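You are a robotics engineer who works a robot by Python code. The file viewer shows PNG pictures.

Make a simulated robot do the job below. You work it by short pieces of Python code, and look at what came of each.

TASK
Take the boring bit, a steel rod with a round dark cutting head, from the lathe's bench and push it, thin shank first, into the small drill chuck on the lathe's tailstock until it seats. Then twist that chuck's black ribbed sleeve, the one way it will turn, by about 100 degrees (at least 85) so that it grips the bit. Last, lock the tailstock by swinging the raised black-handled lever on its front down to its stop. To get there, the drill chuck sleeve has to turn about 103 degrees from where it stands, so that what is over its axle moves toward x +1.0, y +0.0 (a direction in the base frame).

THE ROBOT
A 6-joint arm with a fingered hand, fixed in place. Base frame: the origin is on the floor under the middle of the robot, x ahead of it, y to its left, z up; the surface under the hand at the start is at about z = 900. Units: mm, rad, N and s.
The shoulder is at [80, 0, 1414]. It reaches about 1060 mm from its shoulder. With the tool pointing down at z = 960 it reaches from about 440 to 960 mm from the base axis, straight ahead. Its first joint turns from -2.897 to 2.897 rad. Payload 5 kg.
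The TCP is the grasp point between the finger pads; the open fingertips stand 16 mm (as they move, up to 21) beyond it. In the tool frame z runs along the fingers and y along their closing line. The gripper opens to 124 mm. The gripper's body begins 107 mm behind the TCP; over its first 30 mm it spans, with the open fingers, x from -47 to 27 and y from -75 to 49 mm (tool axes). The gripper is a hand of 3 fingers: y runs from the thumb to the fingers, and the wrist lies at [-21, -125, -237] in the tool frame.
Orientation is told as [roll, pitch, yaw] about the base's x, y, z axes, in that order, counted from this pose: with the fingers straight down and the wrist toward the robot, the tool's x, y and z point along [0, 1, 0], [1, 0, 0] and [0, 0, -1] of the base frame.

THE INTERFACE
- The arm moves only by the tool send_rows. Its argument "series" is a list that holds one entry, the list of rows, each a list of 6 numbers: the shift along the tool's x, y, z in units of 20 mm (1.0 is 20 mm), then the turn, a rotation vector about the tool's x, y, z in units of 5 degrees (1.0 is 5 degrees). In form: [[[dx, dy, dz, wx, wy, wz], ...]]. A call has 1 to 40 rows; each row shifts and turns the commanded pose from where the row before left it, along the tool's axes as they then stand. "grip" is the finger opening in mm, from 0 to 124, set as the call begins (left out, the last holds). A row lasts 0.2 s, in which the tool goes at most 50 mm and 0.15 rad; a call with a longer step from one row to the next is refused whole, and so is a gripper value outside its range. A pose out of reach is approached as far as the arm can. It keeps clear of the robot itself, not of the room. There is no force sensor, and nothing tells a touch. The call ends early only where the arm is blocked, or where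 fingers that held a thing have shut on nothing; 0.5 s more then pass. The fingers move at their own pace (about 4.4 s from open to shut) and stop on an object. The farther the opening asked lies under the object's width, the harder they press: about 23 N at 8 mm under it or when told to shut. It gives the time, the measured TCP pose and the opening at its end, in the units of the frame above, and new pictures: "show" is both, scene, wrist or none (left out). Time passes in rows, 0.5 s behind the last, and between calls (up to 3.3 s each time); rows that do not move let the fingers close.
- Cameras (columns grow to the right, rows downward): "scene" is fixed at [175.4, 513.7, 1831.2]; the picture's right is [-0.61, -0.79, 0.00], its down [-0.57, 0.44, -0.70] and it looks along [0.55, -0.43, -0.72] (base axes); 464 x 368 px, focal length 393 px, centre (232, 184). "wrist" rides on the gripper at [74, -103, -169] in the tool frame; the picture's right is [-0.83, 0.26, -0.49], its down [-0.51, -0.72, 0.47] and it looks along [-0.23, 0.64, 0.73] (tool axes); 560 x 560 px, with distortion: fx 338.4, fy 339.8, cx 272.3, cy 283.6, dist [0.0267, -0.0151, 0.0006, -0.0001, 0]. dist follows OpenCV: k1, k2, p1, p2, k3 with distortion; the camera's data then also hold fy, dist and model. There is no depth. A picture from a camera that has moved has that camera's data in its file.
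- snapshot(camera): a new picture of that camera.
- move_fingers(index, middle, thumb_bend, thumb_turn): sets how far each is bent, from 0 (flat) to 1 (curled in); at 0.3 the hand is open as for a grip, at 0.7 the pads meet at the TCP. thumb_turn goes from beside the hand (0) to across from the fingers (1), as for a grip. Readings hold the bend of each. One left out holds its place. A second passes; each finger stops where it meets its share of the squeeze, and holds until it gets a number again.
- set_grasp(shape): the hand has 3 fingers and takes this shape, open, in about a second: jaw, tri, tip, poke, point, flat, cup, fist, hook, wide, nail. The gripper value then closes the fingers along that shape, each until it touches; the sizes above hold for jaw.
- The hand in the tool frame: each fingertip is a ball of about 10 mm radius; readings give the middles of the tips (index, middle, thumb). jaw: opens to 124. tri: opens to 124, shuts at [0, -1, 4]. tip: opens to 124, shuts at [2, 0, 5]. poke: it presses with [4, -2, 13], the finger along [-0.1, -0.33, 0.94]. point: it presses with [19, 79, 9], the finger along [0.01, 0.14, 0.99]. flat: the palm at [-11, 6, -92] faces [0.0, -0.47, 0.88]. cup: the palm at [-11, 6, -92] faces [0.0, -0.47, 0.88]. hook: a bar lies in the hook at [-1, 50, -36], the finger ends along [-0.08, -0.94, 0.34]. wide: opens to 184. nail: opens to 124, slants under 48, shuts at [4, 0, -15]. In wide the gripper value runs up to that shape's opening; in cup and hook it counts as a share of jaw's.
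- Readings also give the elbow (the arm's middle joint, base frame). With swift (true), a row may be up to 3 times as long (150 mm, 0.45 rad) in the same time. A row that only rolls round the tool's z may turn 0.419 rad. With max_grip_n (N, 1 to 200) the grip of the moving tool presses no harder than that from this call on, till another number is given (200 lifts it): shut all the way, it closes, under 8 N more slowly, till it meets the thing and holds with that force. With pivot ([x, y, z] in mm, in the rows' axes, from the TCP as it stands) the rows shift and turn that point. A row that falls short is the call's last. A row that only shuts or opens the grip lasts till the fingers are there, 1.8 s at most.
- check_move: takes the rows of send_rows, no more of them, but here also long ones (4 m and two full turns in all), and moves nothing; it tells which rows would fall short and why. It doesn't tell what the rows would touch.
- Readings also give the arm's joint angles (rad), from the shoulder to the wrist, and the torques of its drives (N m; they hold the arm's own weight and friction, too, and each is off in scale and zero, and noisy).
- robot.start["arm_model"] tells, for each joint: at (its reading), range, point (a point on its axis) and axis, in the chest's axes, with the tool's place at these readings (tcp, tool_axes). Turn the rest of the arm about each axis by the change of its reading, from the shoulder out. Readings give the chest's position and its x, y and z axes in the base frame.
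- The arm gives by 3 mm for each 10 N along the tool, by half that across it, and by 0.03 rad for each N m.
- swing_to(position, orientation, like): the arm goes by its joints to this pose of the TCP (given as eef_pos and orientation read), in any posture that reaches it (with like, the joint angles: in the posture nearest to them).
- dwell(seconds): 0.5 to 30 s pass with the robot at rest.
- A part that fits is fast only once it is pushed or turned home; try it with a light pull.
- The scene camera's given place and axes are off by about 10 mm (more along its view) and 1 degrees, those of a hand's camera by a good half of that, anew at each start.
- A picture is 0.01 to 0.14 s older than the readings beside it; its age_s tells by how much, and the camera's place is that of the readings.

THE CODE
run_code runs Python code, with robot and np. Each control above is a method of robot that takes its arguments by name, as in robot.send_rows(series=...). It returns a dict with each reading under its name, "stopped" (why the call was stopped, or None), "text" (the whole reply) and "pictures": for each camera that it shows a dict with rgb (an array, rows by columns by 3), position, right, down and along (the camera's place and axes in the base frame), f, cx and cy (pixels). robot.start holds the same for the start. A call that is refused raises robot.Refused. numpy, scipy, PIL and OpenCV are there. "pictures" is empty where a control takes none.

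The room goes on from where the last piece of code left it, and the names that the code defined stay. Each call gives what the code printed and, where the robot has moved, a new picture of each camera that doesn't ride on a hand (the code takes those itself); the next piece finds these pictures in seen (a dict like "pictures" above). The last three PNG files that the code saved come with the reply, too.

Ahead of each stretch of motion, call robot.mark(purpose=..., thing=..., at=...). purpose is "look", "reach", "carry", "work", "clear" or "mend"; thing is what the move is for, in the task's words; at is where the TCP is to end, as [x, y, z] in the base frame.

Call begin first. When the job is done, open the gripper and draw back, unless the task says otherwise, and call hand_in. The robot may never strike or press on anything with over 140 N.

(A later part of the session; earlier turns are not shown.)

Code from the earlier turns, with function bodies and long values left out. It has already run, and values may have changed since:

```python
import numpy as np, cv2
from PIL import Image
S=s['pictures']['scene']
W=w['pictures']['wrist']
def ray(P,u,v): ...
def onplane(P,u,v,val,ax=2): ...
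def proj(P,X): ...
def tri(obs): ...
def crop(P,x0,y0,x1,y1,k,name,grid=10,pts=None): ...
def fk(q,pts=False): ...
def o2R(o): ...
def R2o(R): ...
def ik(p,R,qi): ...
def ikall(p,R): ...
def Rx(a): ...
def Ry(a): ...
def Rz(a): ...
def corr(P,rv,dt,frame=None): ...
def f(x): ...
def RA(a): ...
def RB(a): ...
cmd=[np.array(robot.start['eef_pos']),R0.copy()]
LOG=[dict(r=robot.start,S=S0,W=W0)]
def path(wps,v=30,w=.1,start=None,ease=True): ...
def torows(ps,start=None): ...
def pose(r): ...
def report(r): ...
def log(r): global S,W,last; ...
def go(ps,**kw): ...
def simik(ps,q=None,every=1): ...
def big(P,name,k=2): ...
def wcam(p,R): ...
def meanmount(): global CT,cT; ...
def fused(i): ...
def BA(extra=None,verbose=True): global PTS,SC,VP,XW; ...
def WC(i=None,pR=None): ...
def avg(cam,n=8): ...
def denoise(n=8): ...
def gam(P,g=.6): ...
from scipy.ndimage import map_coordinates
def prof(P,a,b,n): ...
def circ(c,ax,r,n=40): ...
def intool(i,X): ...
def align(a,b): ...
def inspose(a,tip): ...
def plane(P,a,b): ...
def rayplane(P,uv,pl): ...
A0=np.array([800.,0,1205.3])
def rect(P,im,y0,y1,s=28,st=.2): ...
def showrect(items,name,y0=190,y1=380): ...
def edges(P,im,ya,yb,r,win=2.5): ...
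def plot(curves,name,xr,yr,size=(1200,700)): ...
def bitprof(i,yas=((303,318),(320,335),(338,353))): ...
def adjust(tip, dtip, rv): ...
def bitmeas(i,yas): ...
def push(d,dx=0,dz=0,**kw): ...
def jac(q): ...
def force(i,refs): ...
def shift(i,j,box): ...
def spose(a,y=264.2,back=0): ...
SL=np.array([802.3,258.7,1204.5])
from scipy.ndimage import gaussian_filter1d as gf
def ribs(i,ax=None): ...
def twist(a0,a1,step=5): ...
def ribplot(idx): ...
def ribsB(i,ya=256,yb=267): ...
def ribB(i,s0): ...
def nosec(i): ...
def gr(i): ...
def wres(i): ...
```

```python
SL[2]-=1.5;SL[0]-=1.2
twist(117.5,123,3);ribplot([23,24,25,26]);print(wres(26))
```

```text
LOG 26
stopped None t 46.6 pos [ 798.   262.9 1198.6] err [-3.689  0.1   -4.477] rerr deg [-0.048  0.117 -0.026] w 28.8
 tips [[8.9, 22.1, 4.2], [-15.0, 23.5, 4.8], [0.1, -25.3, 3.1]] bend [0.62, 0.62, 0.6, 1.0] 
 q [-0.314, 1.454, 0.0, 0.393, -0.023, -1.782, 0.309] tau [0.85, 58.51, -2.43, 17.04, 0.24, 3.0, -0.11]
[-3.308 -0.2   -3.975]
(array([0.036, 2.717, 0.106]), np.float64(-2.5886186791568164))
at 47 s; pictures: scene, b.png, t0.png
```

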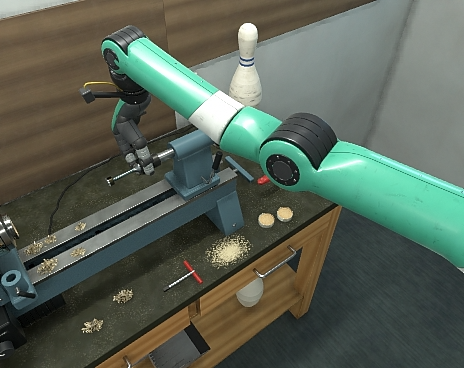

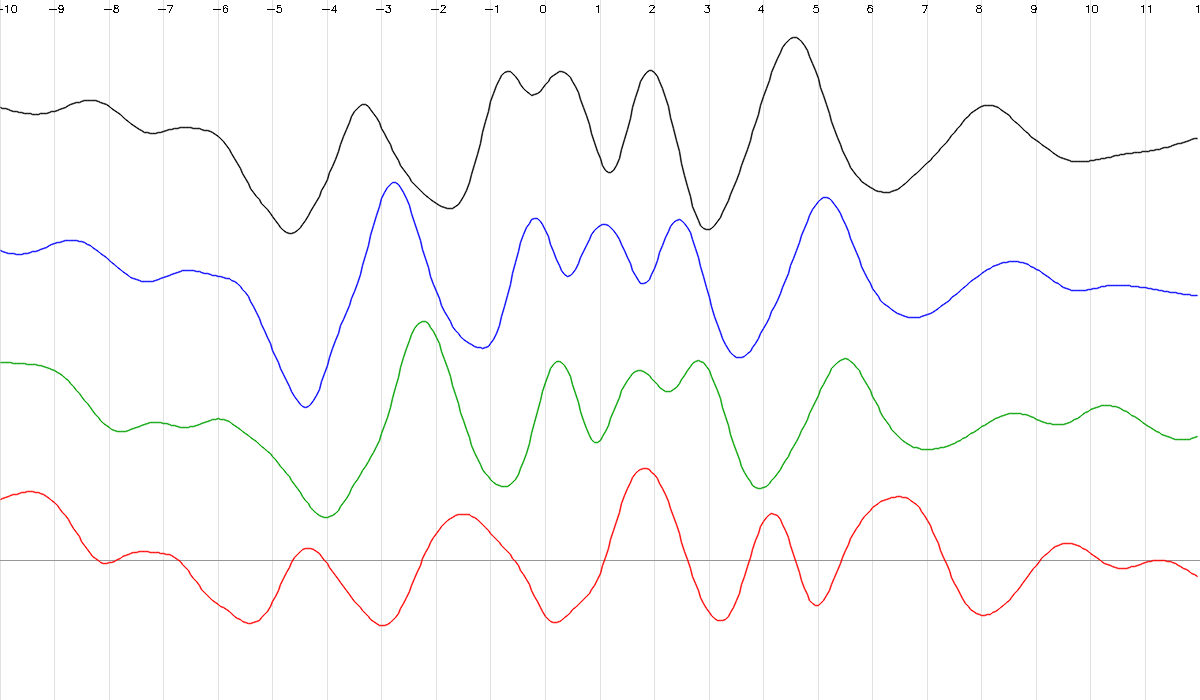

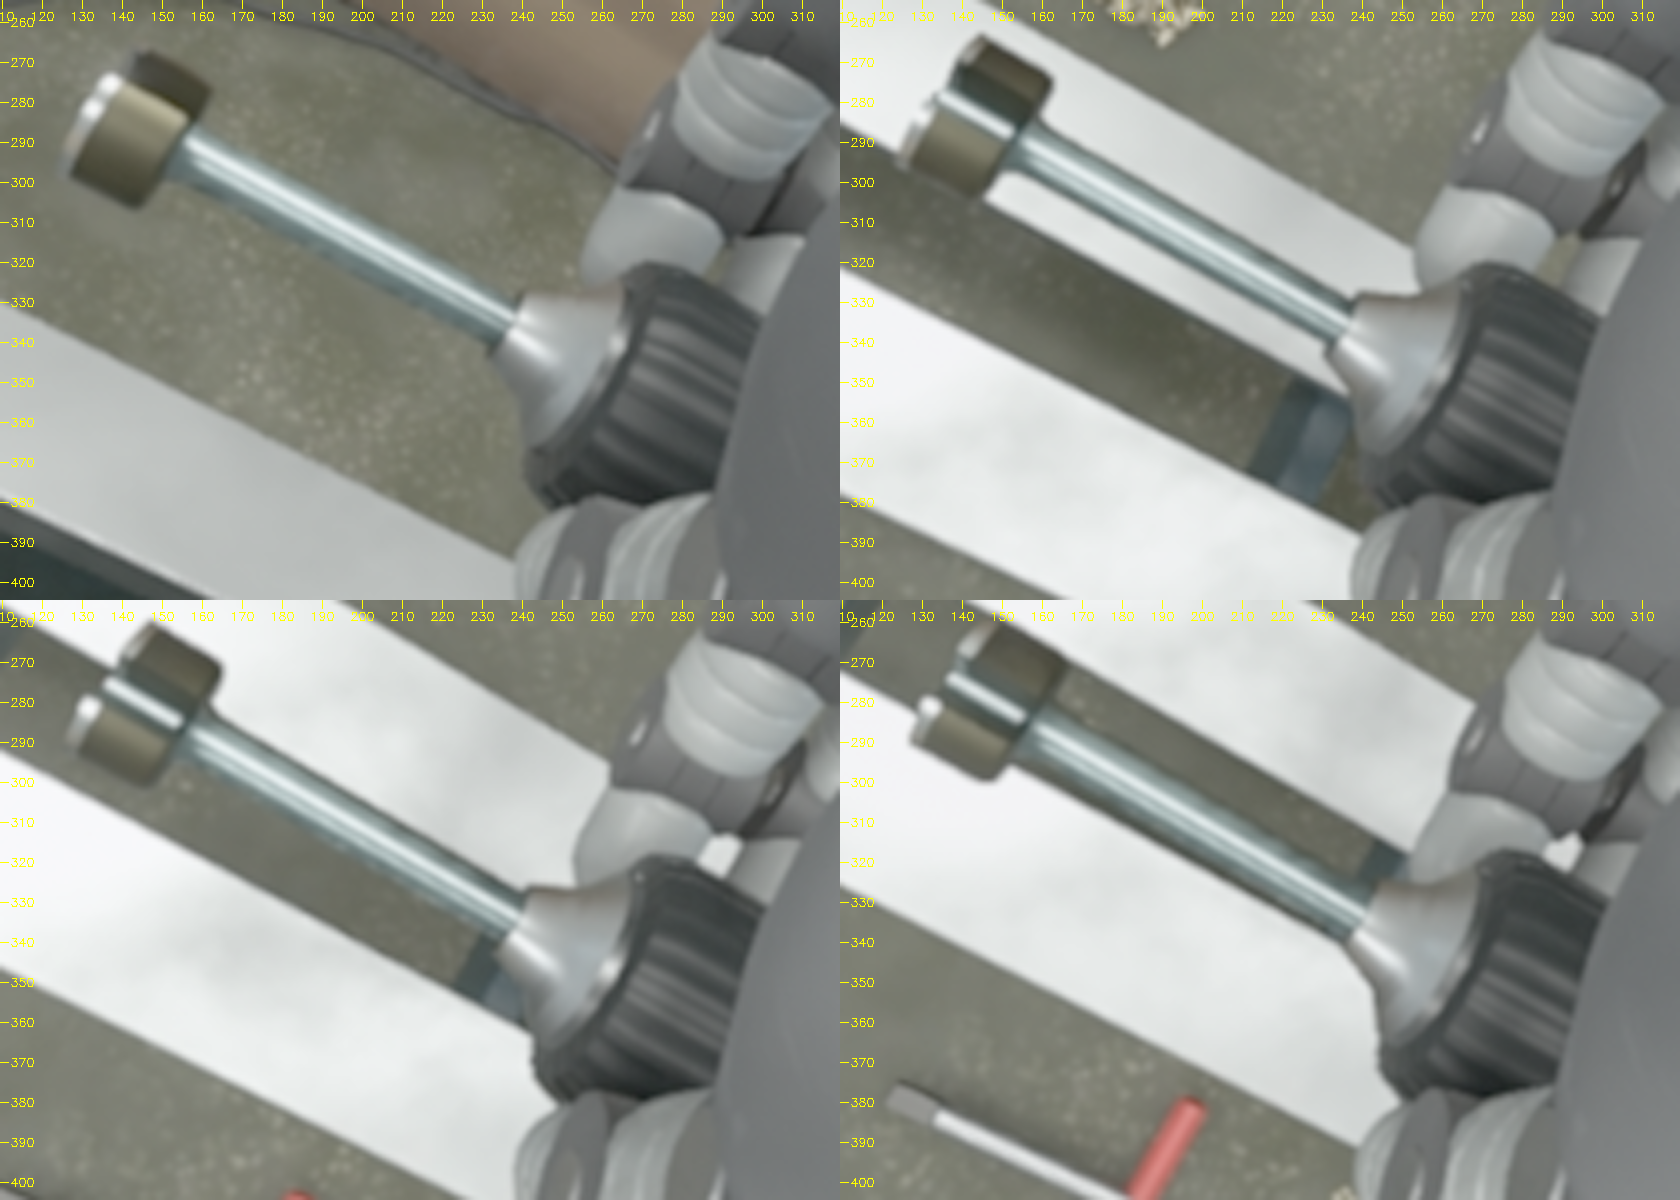

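```python
showrect([(WC(i),LOG[i]['W']['fl']) for i in(23,24,25,26)],'a.png',220,360)
LV=np.array([[733,134,1121],[730,116.5,1168],[730,104,1208.]])
for i in range(18,27): print(i,proj(WC(i),LV).round(0).ravel())
crop(gam(LOG[19]['W']),420,410,560,560,7,'b.png',pts=proj(WC(19),LV))
crop(gam(LOG[18]['S']),185,140,240,200,18,'c.png',grid=5,pts=proj(SC,LV))
```

```text
[0.74  0.    0.673]
[0.977 0.    0.213]
[0.998 0.    0.069]
[ 0.999  0.    -0.035]
18 [ -37.   47. -146.   99. -235.  162.]
19 [466. 631. 490. 529. 499. 462.]
20 [567. 654. 580. 531. 578. 452.]
21 [568. 655. 581. 531. 579. 452.]
22 [483. 685. 546. 586. 582. 508.]
23 [351. 588. 428. 597. 506. 598.]
24 [331. 509. 386. 548. 447. 586.]
25 [333. 487. 382. 531. 437. 576.]
26 [335. 472. 380. 519. 430. 567.]
at 47 s; pictures: a.png, b.png, c.png
```

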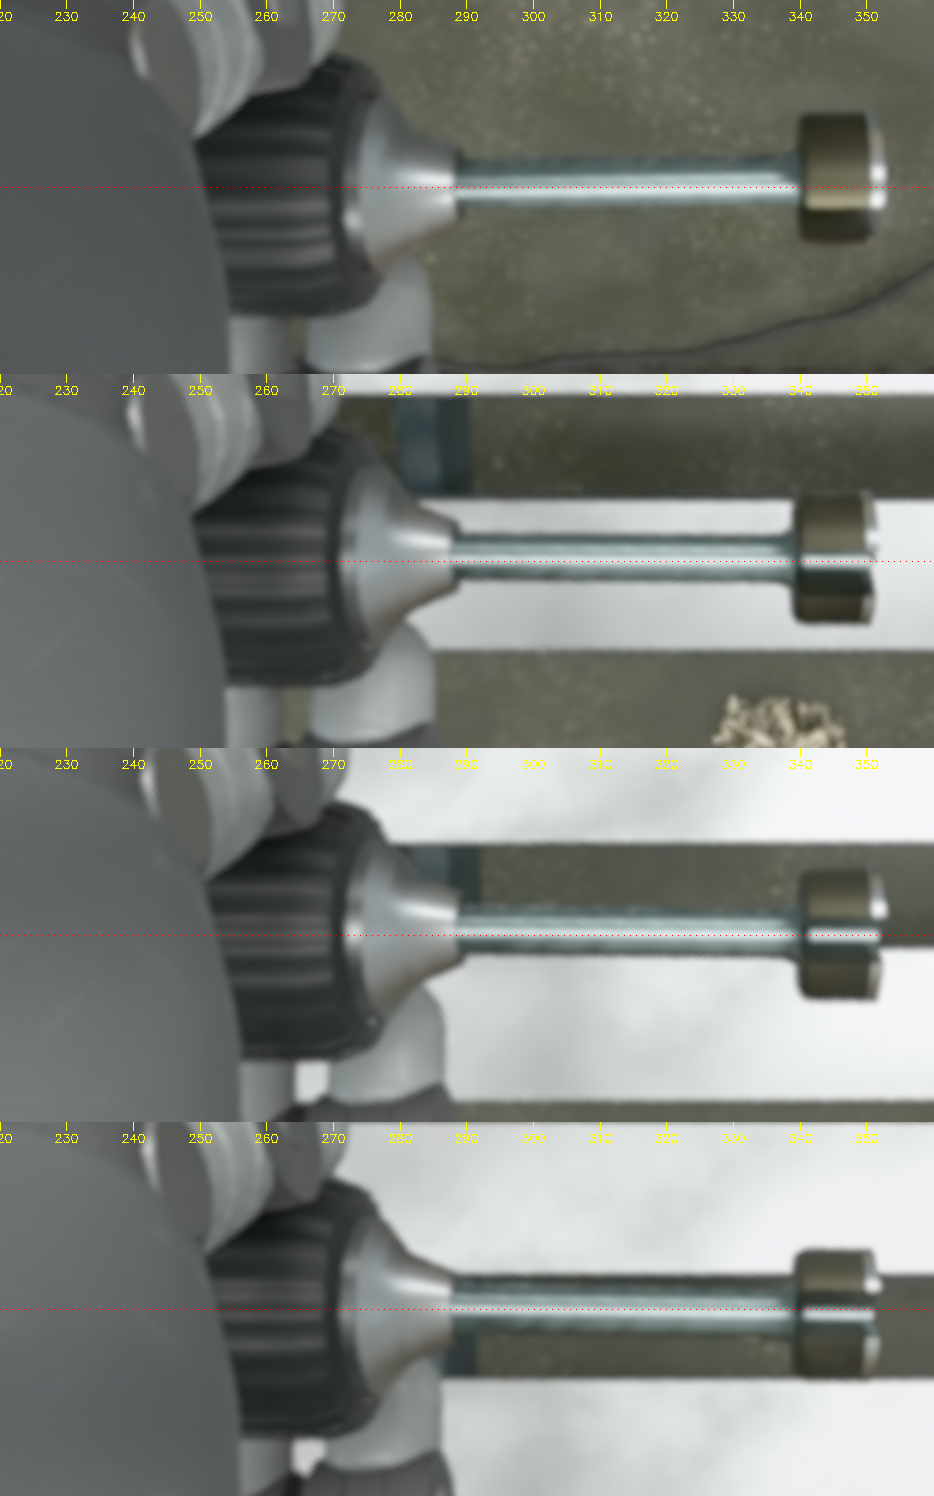

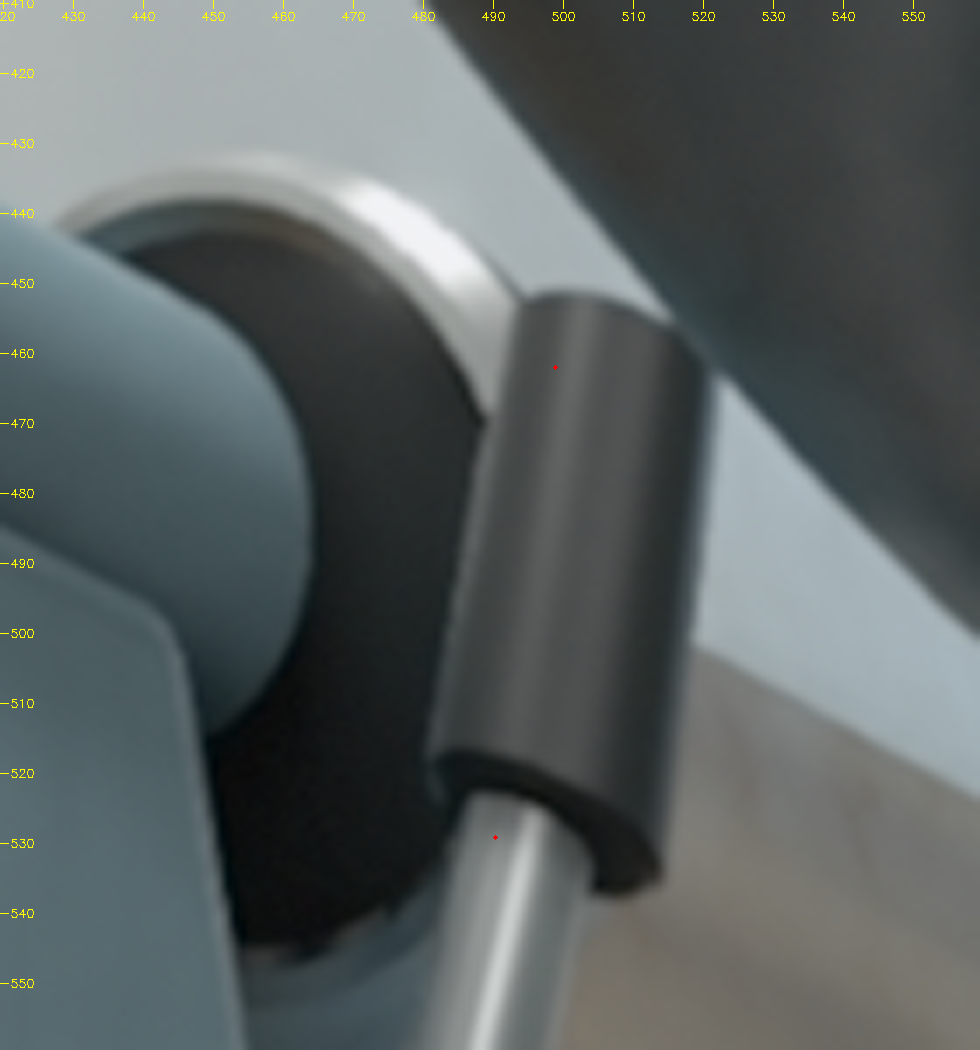

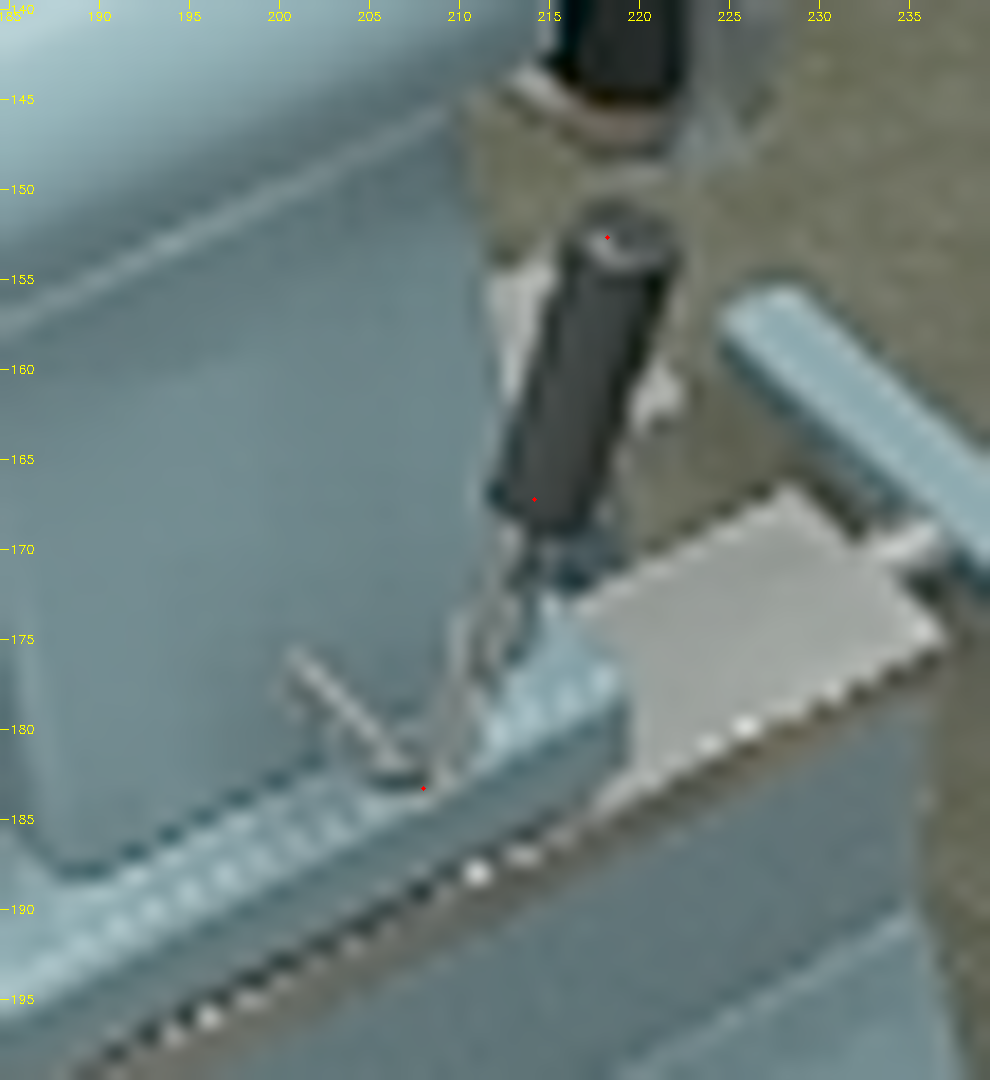

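```python
ht=tri([(WC(19),508,459),(SC,219,152.8)]);hb=tri([(WC(19),497.3,527.3),(SC,214.8,166.7)]);print(ht,hb)
W1=WC(1);W1['position']=W1['position']+[0,-3.8,0]
pv=tri([(W1,246.5,391),(SC,208,182.3)]);print(pv,tri([(W1,256,379),(SC,201.3,176.7)]))
for xx in(727,730,733):print(onplane(W1,246.5,391,xx,0),onplane(SC,208,182.3,xx,0))
d=ht[0]-hb[0];print(d,np.degrees(np.arctan2(-d[1],d[2])));print([hb[0]-d/np.linalg.norm(d)*k for k in(45,50,55)])
crop(gam(LOG[1]['W'],.5),230,355,300,410,14,'b.png',grid=5)
def ribB2(i,s0):
    P=WC(i);im=LOG[i]['W']['fl'];n=rect(P,im,276.5,278,s=2,st=1)[3];ph=np.arange(50,130,.25);ys=np.arange(258,267,.5)
    X=np.array([[A0+[0,0,-1]+n*s0+[-19.3*np.cos(np.radians(f)),y,19.3*np.sin(np.radians(f))] for y in ys] for f in ph]).reshape(-1,3)
    uv=proj(P,X);v=map_coordinates(im.mean(2),[uv[:,1],uv[:,0]],order=3).reshape(len(ph),-1).mean(1);l=np.log(v+5);return ph/5,l-gf(l,30)
plot([(ribB2(i,s)[0],ribB2(i,s)[1]+.5*k) for k,(i,s) in enumerate(((24,-.6),(25,-.9),(26,-.45)))],'a.png',(10,26),(-.5,1.5))
```

```text
(array([ 725.367,  103.879, 1210.323]), [1.1, 1.1]) (array([ 727.988,  114.989, 1170.056]), [0.9, 0.9])
(array([ 731.421,  135.224, 1125.256]), [0.9, 0.9]) (array([ 762.929,  133.391, 1120.617]), [0.8, 0.8])
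[ 727.     136.156 1127.655] [ 727.     137.876 1131.86 ]
[ 730.     135.859 1125.377] [ 730.     135.904 1128.167]
[ 733.     135.561 1123.1  ] [ 733.     133.932 1124.473]
[ -2.62  -11.11   40.266] 15.42512483634813
[array([ 730.805,  126.934, 1126.763]), array([ 731.118,  128.262, 1121.952]), array([ 731.431,  129.589, 1117.142])]
at 47 s; pictures: b.png, a.png
```

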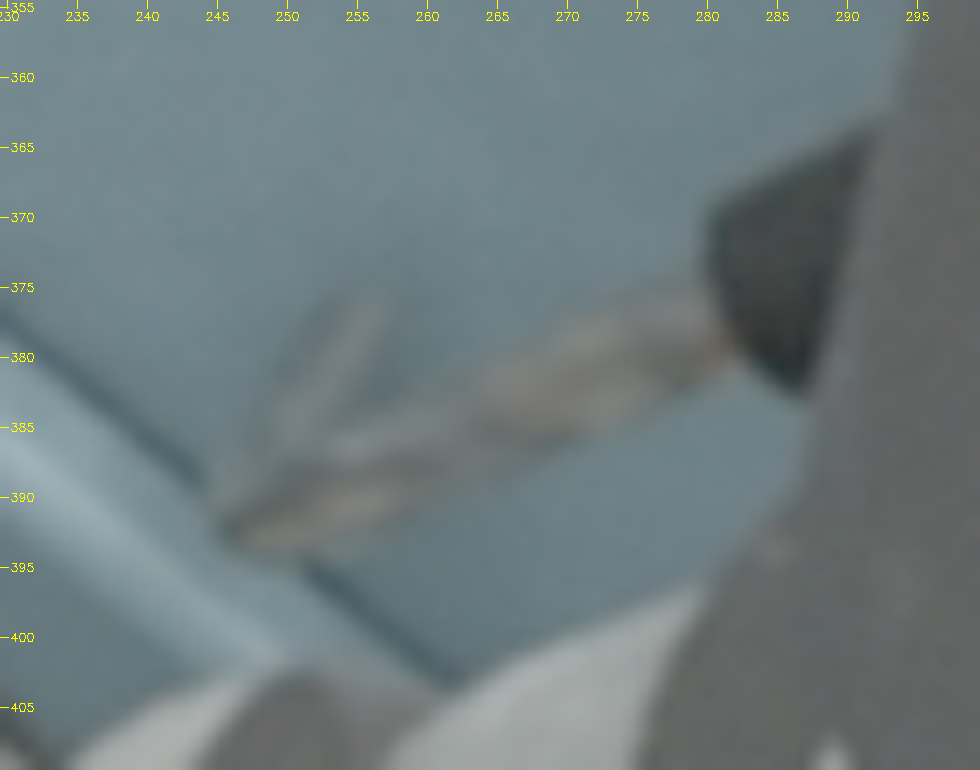

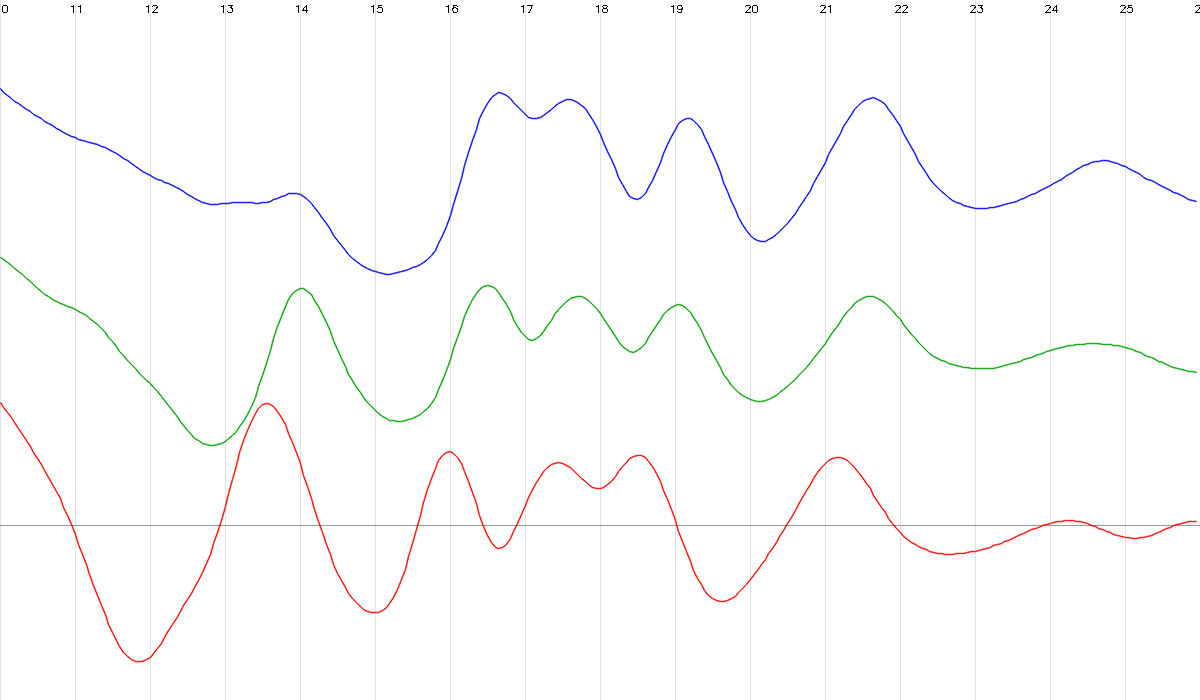

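```python
PV=np.array([728.,133.,1123.5])
def lpose(b,a=15,back=0,kind='A',tilt=0):
    u=np.array([0,-np.sin(np.radians(b)),np.cos(np.radians(b))])
    R=Rx(b-90)@(RA(a) if kind=='A' else RB(a))@Ry(tilt)
    return PV+u*(67 if kind=='A' else 75)-R[:,2]*(3+back),R
for kind,aa in(('A',(0,15,30)),('B',(-15,0,10))):
    for a in aa:
        qs=[z for z in ikall(*lpose(20,a,0,kind)) if z[5]<0];print(kind,a,len(qs))
        if qs: simik([lpose(b,a,0,kind) for b in range(20,121,10)],qs[0],2)
```

```text
A 0 1
0 [ 725.  110. 1186.] [-90. -20.  90.] [ 0.04  0.08  0.    2.04  1.19 -0.69 -2.23] 0.0 wrist [ 488.  -15. 1164.]
2 [ 725.   90. 1175.] [-90. -40.  90.] [ 0.05  0.04  0.    1.95  1.66 -0.52 -2.41] 0.0 wrist [ 488.  -19. 1111.]
4 [ 725.   75. 1157.] [-90. -60.  90.] [ 0.01  0.01  0.    1.84  2.32 -0.44 -2.79] 0.0 wrist [ 488.   -6. 1060.]
5 [ 725.   70. 1146.] [-90. -70.  90.] [-0.02 -0.    0.    1.78  2.67 -0.45 -3.  ] 0.8 wrist [ 488.    6. 1037.]
6 [ 725.   67. 1135.] [-90. -80.  90.] [-0.01 -0.    0.    1.75  2.84 -0.47 -3.  ] 15.9 wrist [ 488.    6. 1022.]
code50:10: UserWarning: Gimbal lock detected. Setting third angle to zero since it is not possible to uniquely determine all angles.
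  if qs: simik([lpose(b,a,0,kind) for b in range(20,121,10)],qs[0],2)
7 [ 725.   66. 1124.] [  0. -90.   0.] [ 0.01 -0.01  0.    1.73  2.86 -0.48 -2.89] 41.1 wrist [ 487.   -2. 1014.]
8 [ 725.   67. 1112.] [ 90. -80. -90.] [ 0.03 -0.01  0.    1.73  2.86 -0.45 -2.73] 68.6 wrist [ 484.  -11. 1011.]
9 [ 725.   70. 1101.] [ 90. -70. -90.] [ 0.04 -0.02  0.    1.74  2.86 -0.41 -2.56] 95.1 wrist [ 479.  -17. 1010.]
10 [ 725.   75. 1090.] [ 90. -60. -90.] [ 0.05 -0.04  0.    1.76  2.86 -0.33 -2.4 ] 119.9 wrist [ 474.  -20. 1013.]
A 15 1
0 [ 725.  111. 1187.] [-85. -19.  74.] [-0.12  0.06  0.    2.14  0.47 -0.55 -1.62] 0.0 wrist [ 463.   48. 1187.]
2 [ 725.   91. 1175.] [-78. -38.  71.] [-0.08  0.02  0.    2.09  0.65 -0.36 -1.47] 0.0 wrist [ 463.   31. 1154.]
4 [ 725.   75. 1158.] [-66. -57.  62.] [-0.07 -0.01  0.    2.02  0.88 -0.16 -1.38] 0.0 wrist [ 463.   27. 1117.]
6 [ 725.   67. 1136.] [-34. -72.  33.] [-0.09 -0.04  0.    1.94  0.47  0.05 -0.67] 0.0 wrist [ 463.   36. 1081.]
8 [ 725.   67. 1113.] [ 34. -72. -33.] [-0.14 -0.05  0.    1.87  0.99  0.24 -0.87] 0.0 wrist [ 463.   56. 1051.]
10 [ 725.   75. 1091.] [ 66. -57. -62.] [-0.22 -0.04  0.    1.8   1.19  0.43 -0.74] 0.0 wrist [ 463.   86. 1029.]
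A 30 1
0 [ 725.  111. 1187.] [-80. -17.  58.] [-0.29  0.11  0.    2.15 -0.29 -0.67 -1.  ] 0.0 wrist [ 457.  114. 1211.]
2 [ 725.   91. 1176.] [-67. -34.  53.] [-0.22  0.08  0.    2.16 -0.23 -0.6  -0.7 ] 0.0 wrist [ 457.   85. 1199.]
4 [ 725.   76. 1158.] [-49. -49.  41.] [-0.16  0.04  0.    2.14 -0.21 -0.51 -0.35] 0.0 wrist [ 457.   63. 1178.]
6 [ 725.   67. 1137.] [-19. -59.  17.] [-0.13  0.01  0.    2.09 -0.26 -0.42  0.05] 0.0 wrist [ 457.   48. 1151.]
8 [ 725.   67. 1113.] [ 19. -59. -17.] [-0.12 -0.02  0.    2.04 -0.41 -0.35  0.54] 0.0 wrist [ 457.   44. 1120.]
10 [ 725.   74. 1091.] [ 49. -49. -41.] [-0.13 -0.04  0.    1.97 -0.66 -0.32  1.15] 0.0 wrist [ 457.   50. 1090.]
B -15 1
0 [ 725.  107. 1194.] [ 95.  19. -74.] [-0.42  0.14  0.    2.06 -0.93 -1.05  2.61] 0.0 wrist [ 463.  169. 1194.]
2 [ 725.   84. 1180.] [102.  38. -71.] [-0.36  0.13  0.    2.1  -0.73 -1.09  2.81] 0.0 wrist [ 463.  143. 1202.]
4 [ 725.   68. 1160.] [114.  57. -62.] [-0.29  0.11  0.    2.13 -0.51 -1.1   3.  ] 2.6 wrist [ 463.  113. 1202.]
5 [ 725.   62. 1148.] [125.  65. -52.] [-0.21  0.1   0.    2.15 -0.31 -1.09  3.  ] 21.1 wrist [ 463.   81. 1205.]
6 [ 725.   59. 1136.] [146.  72. -33.] [-0.13  0.07  0.    2.15 -0.11 -1.04  3.  ] 38.8 wrist [ 464.   48. 1195.]
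7 [ 725.   58. 1123.] [-180.   75.    0.] [-0.05  0.04  0.    2.12  0.1  -0.96  3.  ] 53.9 wrist [ 463.   20. 1173.]
8 [ 725.   59. 1110.] [-146.   72.   33.] [ 0.    0.01  0.    2.08  0.3  -0.87  3.  ] 65.5 wrist [ 463.   -1. 1145.]
9 [ 725.   63. 1097.] [-125.   65.   52.] [ 0.03 -0.02  0.    2.02  0.48 -0.77  3.  ] 73.5 wrist [ 463.  -12. 1116.]
10 [ 725.   68. 1085.] [-114.   57.   62.] [ 0.04 -0.04  0.    1.96  0.66 -0.67  3.  ] 78.4 wrist [ 463.  -14. 1086.]
B 0 1
0 [ 725.  107. 1194.] [ 90.  20. -90.] [-0.52  0.28  0.    1.94 -1.13 -1.36  2.68] 0.0 wrist [ 488.  232. 1217.]
2 [ 725.   85. 1181.] [ 90.  40. -90.] [-0.44  0.28  0.    2.03 -0.87 -1.45  2.82] 0.0 wrist [ 488.  194. 1245.]
4 [ 725.   68. 1161.] [ 90.  60. -90.] [-0.35  0.27  0.    2.1  -0.59 -1.49  2.99] 0.0 wrist [ 488.  149. 1258.]
5 [ 725.   63. 1149.] [ 90.  70. -90.] [-0.26  0.26  0.    2.14 -0.4  -1.51  3.  ] 19.0 wrist [ 487.  110. 1267.]
6 [ 725.   59. 1137.] [ 90.  80. -90.] [-0.16  0.23  0.    2.17 -0.18 -1.49  3.  ] 41.5 wrist [ 487.   67. 1263.]
7 [ 725.   58. 1124.] [-180.   90.    0.] [-0.05  0.19  0.    2.16  0.05 -1.41  3.  ] 62.1 wrist [ 486.   22. 1242.]
8 [ 725.   59. 1110.] [-90.  80.  90.] [ 0.04  0.13  0.    2.12  0.28 -1.29  3.  ] 77.4 wrist [ 485.  -14. 1208.]
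9 [ 725.   63. 1098.] [-90.  70.  90.] [ 0.09  0.09  0.    2.06  0.49 -1.17  3.  ] 87.0 wrist [ 484.  -38. 1171.]
10 [ 725.   68. 1086.] [-90.  60.  90.] [ 0.13  0.05  0.    1.99  0.68 -1.07  3.  ] 92.0 wrist [ 484.  -51. 1134.]
B 10 1
0 [ 725.  108. 1194.] [  86.   20. -101.] [-0.56  0.38  0.    1.83 -1.23 -1.55  2.71] 0.0 wrist [ 513.  269. 1230.]
2 [ 725.   85. 1181.] [  82.   39. -103.] [-0.48  0.39  0.    1.95 -0.95 -1.65  2.82] 0.0 wrist [ 513.  225. 1270.]
4 [ 725.   68. 1161.] [  73.   59. -109.] [-0.37  0.38  0.    2.04 -0.64 -1.71  2.97] 0.0 wrist [ 513.  169. 1293.]
5 [ 725.   63. 1150.] [  64.   68. -117.] [-0.29  0.37  0.    2.09 -0.45 -1.75  3.  ] 15.1 wrist [ 512.  129. 1303.]
6 [ 725.   59. 1137.] [  45.   76. -135.] [-0.19  0.35  0.    2.12 -0.23 -1.75  3.  ] 40.3 wrist [ 512.   82. 1303.]
7 [ 725.   58. 1124.] [ -0.  80. 180.] [-0.07  0.31  0.    2.13  0.   -1.68  3.  ] 65.2 wrist [ 512.   32. 1286.]
8 [ 725.   59. 1111.] [-45.  76. 135.] [ 0.04  0.25  0.    2.1   0.25 -1.56  3.  ] 84.5 wrist [ 510.  -15. 1250.]
9 [ 725.   62. 1098.] [-64.  68. 117.] [ 0.12  0.19  0.    2.04  0.48 -1.43  3.  ] 96.3 wrist [ 509.  -51. 1207.]
10 [ 725.   68. 1086.] [-73.  59. 109.] [ 0.17  0.14  0.    1.97  0.69 -1.31  3.  ] 101.7 wrist [ 509.  -72. 1165.]
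at 47 s; pictures: none, as the robot has not moved
```

```python
SL=np.array([800.,258.7,1200.])
act=fused(-1)[0]+[1,0,.5]
PR=[(cmd[0]+(act-cmd[0])*k,cmd[1]) for k in(.6,1,1,1)]
st=list(PR[-1])
pg=lpose(20,28,45)
PL=path([((806,263,1218),RA(112)),((795,260,1258),RA(96)),((725,225,1268),Rx(-18)@RA(66)),((682,160,1222),Rx(-52)@RA(40)),pg],v=25,w=.12,start=st)
qq=simik(PR+PL)
for a,b in PL[:14]:
    T=np.array([[9,41,5],[0,-42,3]])@b.T+a;print(np.hypot(T[:,0]-800.5,T[:,2]-1204.5).round(0),T.round(0).ravel())
print(robot.check_move(series=[torows(PR+PL+[lpose(20,28)]+[lpose(b,28) for b in(45,70,95,120)])])['text'])
for i,pr in enumerate(PL): print(i,proj(WC(pR=pr),np.array([[728,133,1123],[728,104,1210],[800,260,1205.]])).round(0).ravel())
```

```text
0 [ 800.  263. 1201.] [ 0. 33.  0.] [-0.31  1.47  0.    0.36 -0.02 -1.76  0.31] 0.0 wrist [ 825.  241. 1468.]
1 [ 799.  263. 1200.] [ 0. 33.  0.] [-0.31  1.46  0.    0.39 -0.02 -1.78  0.31] 0.0 wrist [ 824.  241. 1467.]
2 [ 799.  263. 1200.] [ 0. 33.  0.] [-0.31  1.46  0.    0.39 -0.02 -1.78  0.31] 0.0 wrist [ 824.  241. 1467.]
3 [ 799.  263. 1200.] [ 0. 33.  0.] [-0.31  1.46  0.    0.39 -0.02 -1.78  0.31] 0.0 wrist [ 824.  241. 1467.]
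4 [ 802.  263. 1204.] [-0. 30. -0.] [-0.32  1.37  0.    0.59 -0.04 -1.84  0.31] 0.0 wrist [ 811.  241. 1473.]
5 [ 806.  263. 1216.] [-0. 23. -0.] [-0.33  1.27  0.    0.84 -0.08 -1.88  0.3 ] 0.0 wrist [ 784.  242. 1483.]
6 [ 805.  263. 1232.] [ 0. 16.  0.] [-0.34  1.19  0.    1.05 -0.12 -1.9   0.29] 0.0 wrist [ 752.  240. 1495.]
7 [ 800.  261. 1249.] [ 0. 10. -0.] [-0.36  1.13  0.    1.23 -0.17 -1.9   0.27] 0.0 wrist [ 717.  239. 1504.]
8 [ 791.  259. 1263.] [-1.  3.  0.] [-0.38  1.07  0.    1.39 -0.23 -1.9   0.24] 0.0 wrist [ 680.  239. 1508.]
9 [ 779.  254. 1272.] [-3. -3.  0.] [-0.41  1.    0.    1.54 -0.3  -1.88  0.2 ] 0.0 wrist [ 642.  242. 1503.]
10 [ 765.  248. 1275.] [-6. -9.  1.] [-0.44  0.93  0.    1.67 -0.39 -1.85  0.14] 0.0 wrist [ 605.  247. 1492.]
11 [ 751.  241. 1275.] [-10. -14.   3.] [-0.47  0.85  0.    1.79 -0.48 -1.8   0.07] 0.0 wrist [ 570.  252. 1474.]
12 [ 736.  233. 1272.] [-15. -19.   5.] [-0.51  0.77  0.    1.89 -0.56 -1.73  0.  ] 0.0 wrist [ 538.  255. 1453.]
13 [ 723.  223. 1267.] [-21. -23.   8.] [-0.54  0.69  0.    1.97 -0.62 -1.66 -0.06] 0.0 wrist [ 510.  256. 1428.]
14 [ 711.  214. 1261.] [-27. -27.  13.] [-0.56  0.61  0.    2.04 -0.68 -1.57 -0.13] 0.0 wrist [ 486.  254. 1403.]
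15 [ 702.  203. 1255.] [-34. -29.  18.] [-0.57  0.53  0.    2.1  -0.71 -1.47 -0.19] 0.0 wrist [ 466.  248. 1377.]
16 [ 694.  193. 1248.] [-41. -31.  23.] [-0.57  0.45  0.    2.15 -0.73 -1.37 -0.25] 0.0 wrist [ 450.  239. 1351.]
17 [ 688.  183. 1240.] [-48. -31.  29.] [-0.57  0.37  0.    2.19 -0.73 -1.27 -0.32] 0.0 wrist [ 437.  227. 1326.]
18 [ 684.  172. 1232.] [-55. -30.  36.] [-0.55  0.29  0.    2.22 -0.71 -1.16 -0.39] 0.0 wrist [ 428.  213. 1302.]
19 [ 682.  162. 1224.] [-62. -29.  42.] [-0.52  0.22  0.    2.24 -0.68 -1.05 -0.48] 0.0 wrist [ 421.  196. 1279.]
20 [ 682.  153. 1216.] [-68. -26.  48.] [-0.48  0.16  0.    2.25 -0.61 -0.95 -0.59] 0.0 wrist [ 417.  177. 1259.]
21 [ 683.  144. 1207.] [-73. -23.  53.] [-0.44  0.11  0.    2.26 -0.52 -0.84 -0.72] 0.0 wrist [ 416.  157. 1240.]
22 [ 685.  136. 1198.] [-78. -19.  58.] [-0.38  0.06  0.    2.26 -0.4  -0.74 -0.89] 0.0 wrist [ 417.  136. 1223.]
23 [ 686.  131. 1194.] [-80. -18.  60.] [-0.36  0.04  0.    2.25 -0.33 -0.7  -0.98] 0.0 wrist [ 417.  125. 1215.]
[43. 41.] [ 835.  272. 1180.  764.  263. 1223.]
[42. 43.] [ 842.  272. 1195.  766.  263. 1229.]
[44. 51.] [ 843.  272. 1215.  764.  263. 1241.]
[51. 65.] [ 839.  270. 1237.  758.  261. 1253.]
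[60. 78.] [ 831.  268. 1256.  749.  259. 1263.]
[67. 89.] [ 820.  263. 1269.  737.  254. 1267.]
[72. 98.] [ 806.  257. 1276.  724.  247. 1266.]
[ 75. 107.] [ 791.  251. 1279.  711.  238. 1262.]
[ 78. 115.] [ 776.  244. 1279.  698.  228. 1255.]
[ 81. 122.] [ 762.  236. 1276.  686.  217. 1248.]
[ 85. 129.] [ 750.  228. 1272.  676.  204. 1240.]
[ 88. 135.] [ 739.  220. 1267.  669.  191. 1232.]
[ 90. 139.] [ 730.  212. 1260.  663.  177. 1224.]
[ 92. 142.] [ 722.  204. 1253.  659.  163. 1217.]
every row is in reach
fingertips at the last pose, as now bent (base frame): [[738.0, 73.0, 1112.0], [739.0, 52.0, 1100.0], [715.0, 87.0, 1071.0]]
0 [330. 488. 428. 577. 276. 360.]
1 [322. 503. 423. 581. 267. 364.]
2 [314. 514. 416. 576. 258. 366.]
3 [305. 522. 405. 567. 248. 366.]
4 [293. 527. 392. 556. 237. 364.]
5 [279. 528. 377. 543. 227. 357.]
6 [261. 527. 361. 529. 216. 347.]
7 [242. 522. 343. 514. 205. 334.]
8 [222. 514. 325. 499. 196. 317.]
9 [201. 504. 308. 485. 188. 300.]
10 [180. 493. 292. 472. 183. 282.]
11 [161. 479. 278. 459. 181. 264.]
12 [144. 463. 267. 447. 183. 247.]
13 [132. 445. 259. 435. 189. 232.]
14 [123. 424. 254. 424. 199. 219.]
15 [121. 402. 252. 414. 212. 210.]
16 [123. 381. 254. 405. 227. 204.]
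17 [131. 360. 259. 397. 243. 203.]
18 [143. 340. 266. 391. 259. 206.]
19 [151. 330. 270. 389. 267. 208.]
at 47 s; pictures: scene
```

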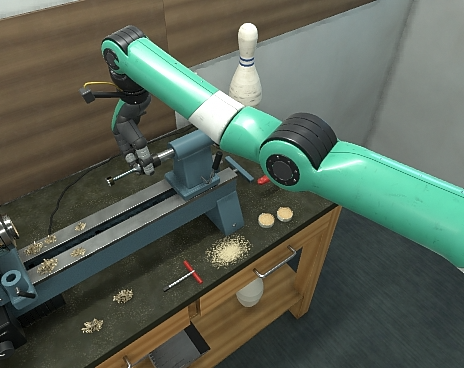

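```python
robot.mark(purpose='clear',thing='drill chuck sleeve',at=[float(v) for v in PL[4][0]])
r=go(PR+PL[:5],grip=64,show='both');denoise(8)
if r['stopped'] is None and np.linalg.norm(pose(r)[0]-cmd[0])<6:
    robot.mark(purpose='reach',thing='tailstock lock lever',at=[float(v) for v in lpose(20,28)[0]])
    go(PL[5:],grip=40,show='both');denoise(16)
i=len(LOG)-1
showrect([(WC(27),LOG[27]['W']['fl']),(SC,LOG[18]['S']['fl']),(SC,LOG[i]['S']['fl'])],'a.png',220,360)
u=np.array([0,-np.sin(np.radians(20)),np.cos(np.radians(20))])
crop(gam(W),100,150,380,460,4,'w.png',pts=proj(WC(),np.array([PV,PV+50*u,PV+92*u,PV+[35,0,0]])))
```

```text
LOG 27
stopped None t 48.8 pos [ 788.8  259.3 1263.2] err [-1.902  0.72  -0.178] rerr deg [-0.117 -0.49  -0.034] w 62.2
 tips [[7.5, 42.0, 5.3], [-14.8, 42.4, 4.6], [0.3, -43.0, 2.7]] bend [0.49, 0.5, 0.51, 1.0] 
 q [-0.384, 1.059, 0.0, 1.405, -0.232, -1.897, 0.243] tau [0.15, 42.59, -2.11, 8.69, 0.15, 1.44, -0.02]
LOG 28
stopped None t 52.2 pos [ 684.2  131.6 1195.6] err [-1.419  0.34   1.433] rerr deg [ 0.045 -0.179 -0.207] w 39.8
 tips [[7.8, 30.1, 5.3], [-15.8, 30.3, 5.6], [0.2, -30.5, 3.8]] bend [0.57, 0.57, 0.58, 1.0] 
 q [-0.36, 0.044, 0.0, 2.255, -0.337, -0.698, -0.976] tau [0.71, 18.42, -2.91, 11.17, 0.05, 2.1, -0.09]
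[0.915 0.    0.405]
[0.697 0.    0.717]
[0.697 0.    0.717]
at 52 s; pictures: scene, a.png, w.png
```

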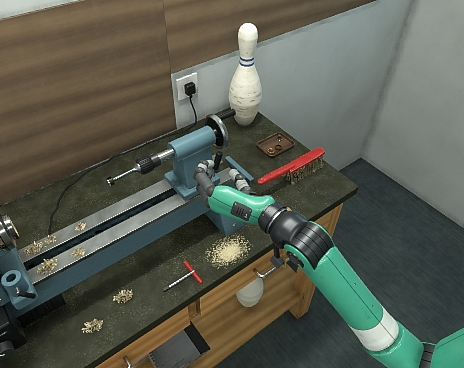

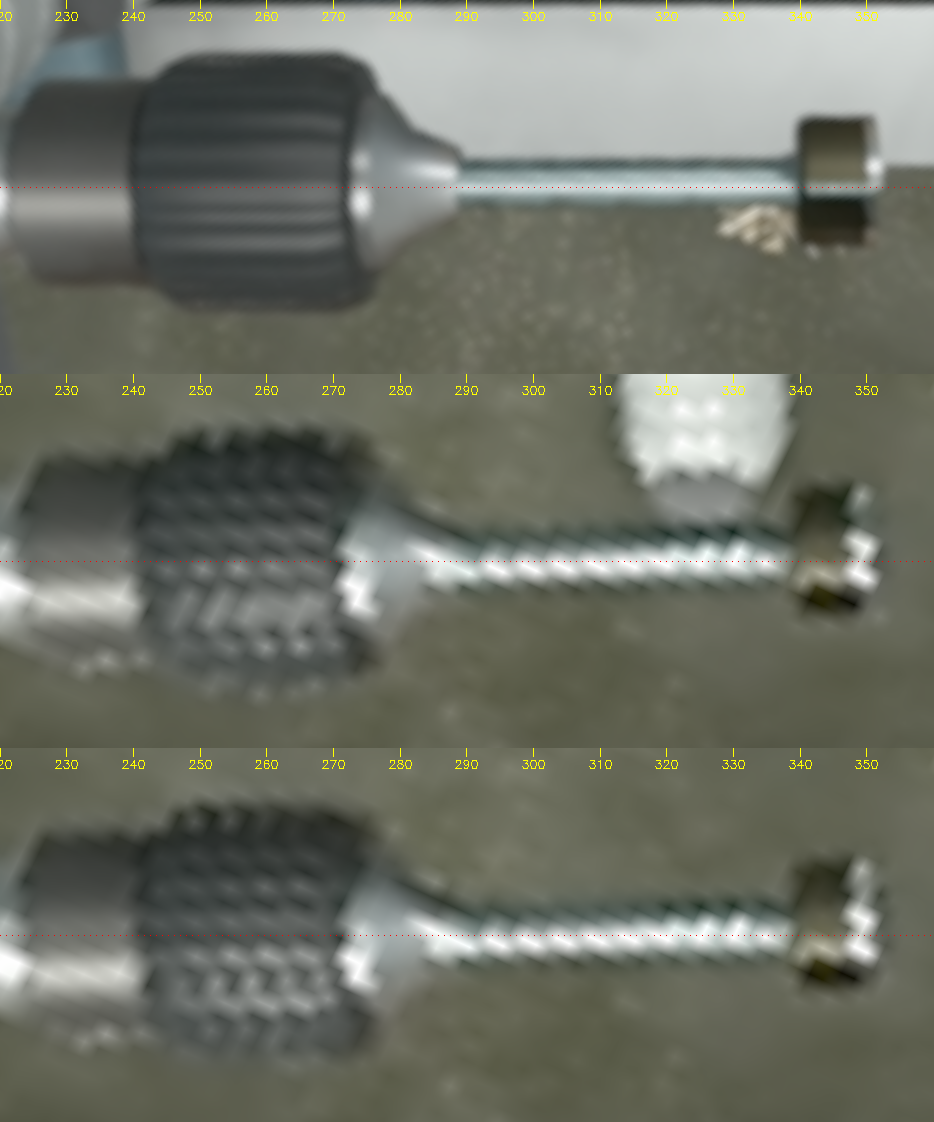

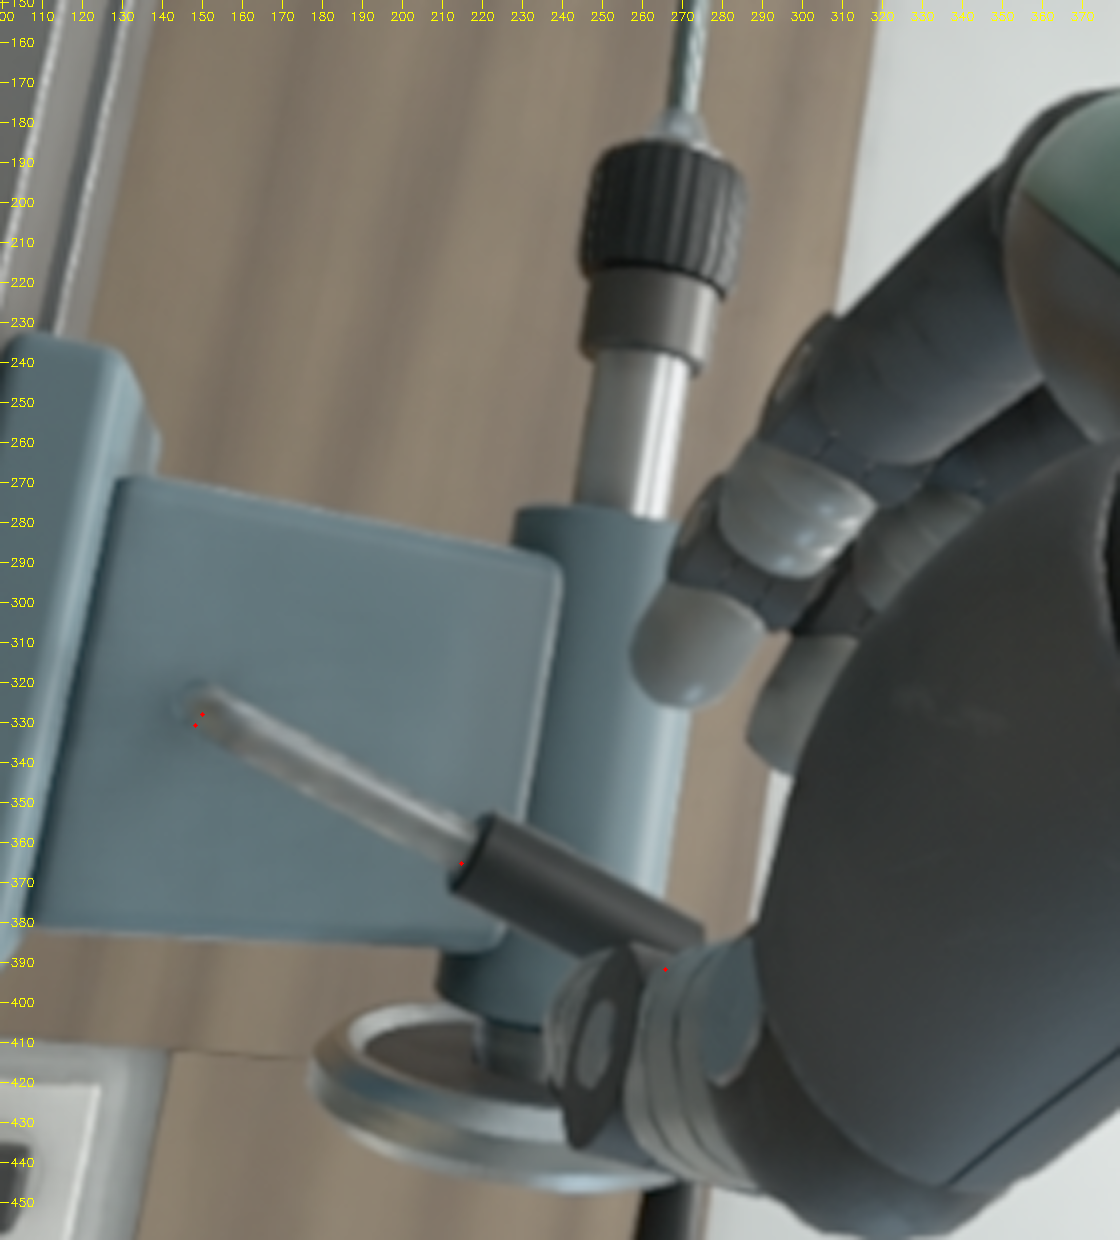

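```python
def centre(P,im):
    o,ys,ss,n=rect(P,im,232,238,s=24,st=.1);pr=o.mean(1);g=np.linalg.norm(gf(pr,4,axis=0,order=1),axis=1);e=[]
    for c in(-16,16):
        m=np.abs(ss-c)<2.8;e.append(ss[m][np.argmax(g[m])])
    return e
def unwrap(P,im,s0,r=19.4,y0=238,y1=282,span=62):
    n=rect(P,im,276.5,278,s=2,st=1)[3];el=np.degrees(np.arctan2(n[0],n[2]))
    ph=np.arange(-70,160,.15);ys=np.arange(y0,y1,.3);F,Y=np.meshgrid(np.radians(ph),ys)
    X=(A0+n*s0+np.stack([-r*np.cos(F),Y,r*np.sin(F)],-1)).reshape(-1,3)
    uv=proj(P,X);v=map_coordinates(im.mean(2),[uv[:,1],uv[:,0]],order=3).reshape(F.shape);l=np.log(np.clip(v,0,None)+5);l=l-gf(l,50,axis=1)
    l[:,np.abs(ph-el)>span]=0;return ph,ys,l
ims=[];U={}
for nm,P,im,s0 in[('w19',WC(19),LOG[19]['W']['fl'],-1.75),('w15',WC(15),LOG[15]['W']['fl'],.25),('w9',WC(9),LOG[9]['W']['fl'],.2),('S18',SC,np.mean([LOG[j]['S']['fl'] for j in(16,17,18)],0),-.3),
                  ('S28',SC,LOG[28]['S']['fl'],-.3),('w28',WC(28),LOG[28]['W']['fl'],None),('w27',WC(27),LOG[27]['W']['fl'],-.8),('w26',WC(26),LOG[26]['W']['fl'],-.45)]:
    e=centre(P,im);print(nm,e,np.mean(e));s0=np.mean(e) if s0 is None else s0
    ph,ys,l=unwrap(P,im,s0);U[nm]=l[(ys>254)&(ys<268)].mean(0);o=np.repeat(np.clip(128+l*400,0,255).astype(np.uint8)[...,None],3,2).copy()
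    for a in range(-60,160,15):
        X=int((a+70)/.15);cv2.line(o,(X,0),(X,8),(255,255,0));cv2.putText(o,str(a),(X-12,20),0,.4,(255,255,0))
    cv2.putText(o,nm,(2,60),0,.6,(255,0,0));ims.append(o)
Image.fromarray(np.vstack(ims)).save('a.png')
from scipy.signal import find_peaks
for k,v in U.items(): print(k,'max',ph[find_peaks(v,prominence=.06)[0]].round(1),'min',ph[find_peaks(-v,prominence=.06)[0]].round(1))
```

```text
w19 [np.float64(-14.19999999999986), np.float64(16.500000000000576)] 1.1500000000003574
w15 [np.float64(-15.899999999999885), np.float64(13.200000000000529)] -1.3499999999996781
w9 [np.float64(-15.799999999999883), np.float64(16.400000000000574)] 0.3000000000003453
S18 [np.float64(-15.49999999999988), np.float64(16.500000000000576)] 0.5000000000003482
S28 [np.float64(-15.59999999999988), np.float64(14.00000000000054)] -0.7999999999996703
w28 [np.float64(-15.49999999999988), np.float64(14.70000000000055)] -0.3999999999996646
w27 [np.float64(-16.099999999999888), np.float64(14.800000000000551)] -0.6499999999996682
w26 [np.float64(-15.49999999999988), np.float64(18.1000000000006)] 1.3000000000003595
w19 max [-65.5 -41.8 -26.9 -11.6   3.5  18.7  34.3] min [-52.7 -34.  -17.3  -3.2  11.2  25.7]
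w15 max [-51.8 -27.7 -12.4   2.8  17.8  33.2  45.1  54.5] min [-57.8 -37.7 -20.   -4.6  10.3  25.6  40.1  48.8  66.1]
w9 max [-36.5 -21.4 -12.2   2.5  17.6  32.9  47.8  59.6  77.3] min [-28.9 -16.7  -5.    9.8  25.3  40.7  55.   64.7  82.6]
S18 max [ 0.5 17.9 33.2 48.1 68.5 87.2] min [-14.6   9.8  25.6  40.6  55.7  78.7  97.1]
S28 max [-10.4   8.5  24.1  39.1  54.4  76.9  95.3] min [-17.6  -1.   16.4  31.6  46.7  62.3  86.  105.8]
w28 max [-55.3 -33.7 -18.8  -3.4  11.2  27.7  48.1] min [-61.6 -41.2 -25.9 -10.7   3.7  19.7  35.6]
w27 max [ 25.3  39.8  55.   70.7  81.2  92.8 108.2] min [ 10.4  32.3  47.5  63.1  77.2  86.  100.3 122.2]
w26 max [ 46.3  70.3  83.6  95.9 108.1 123.7 147.7] min [ 63.5  77.6  92.5 100.9 115.6 130.3 154. ]
at 52 s; pictures: a.png
```

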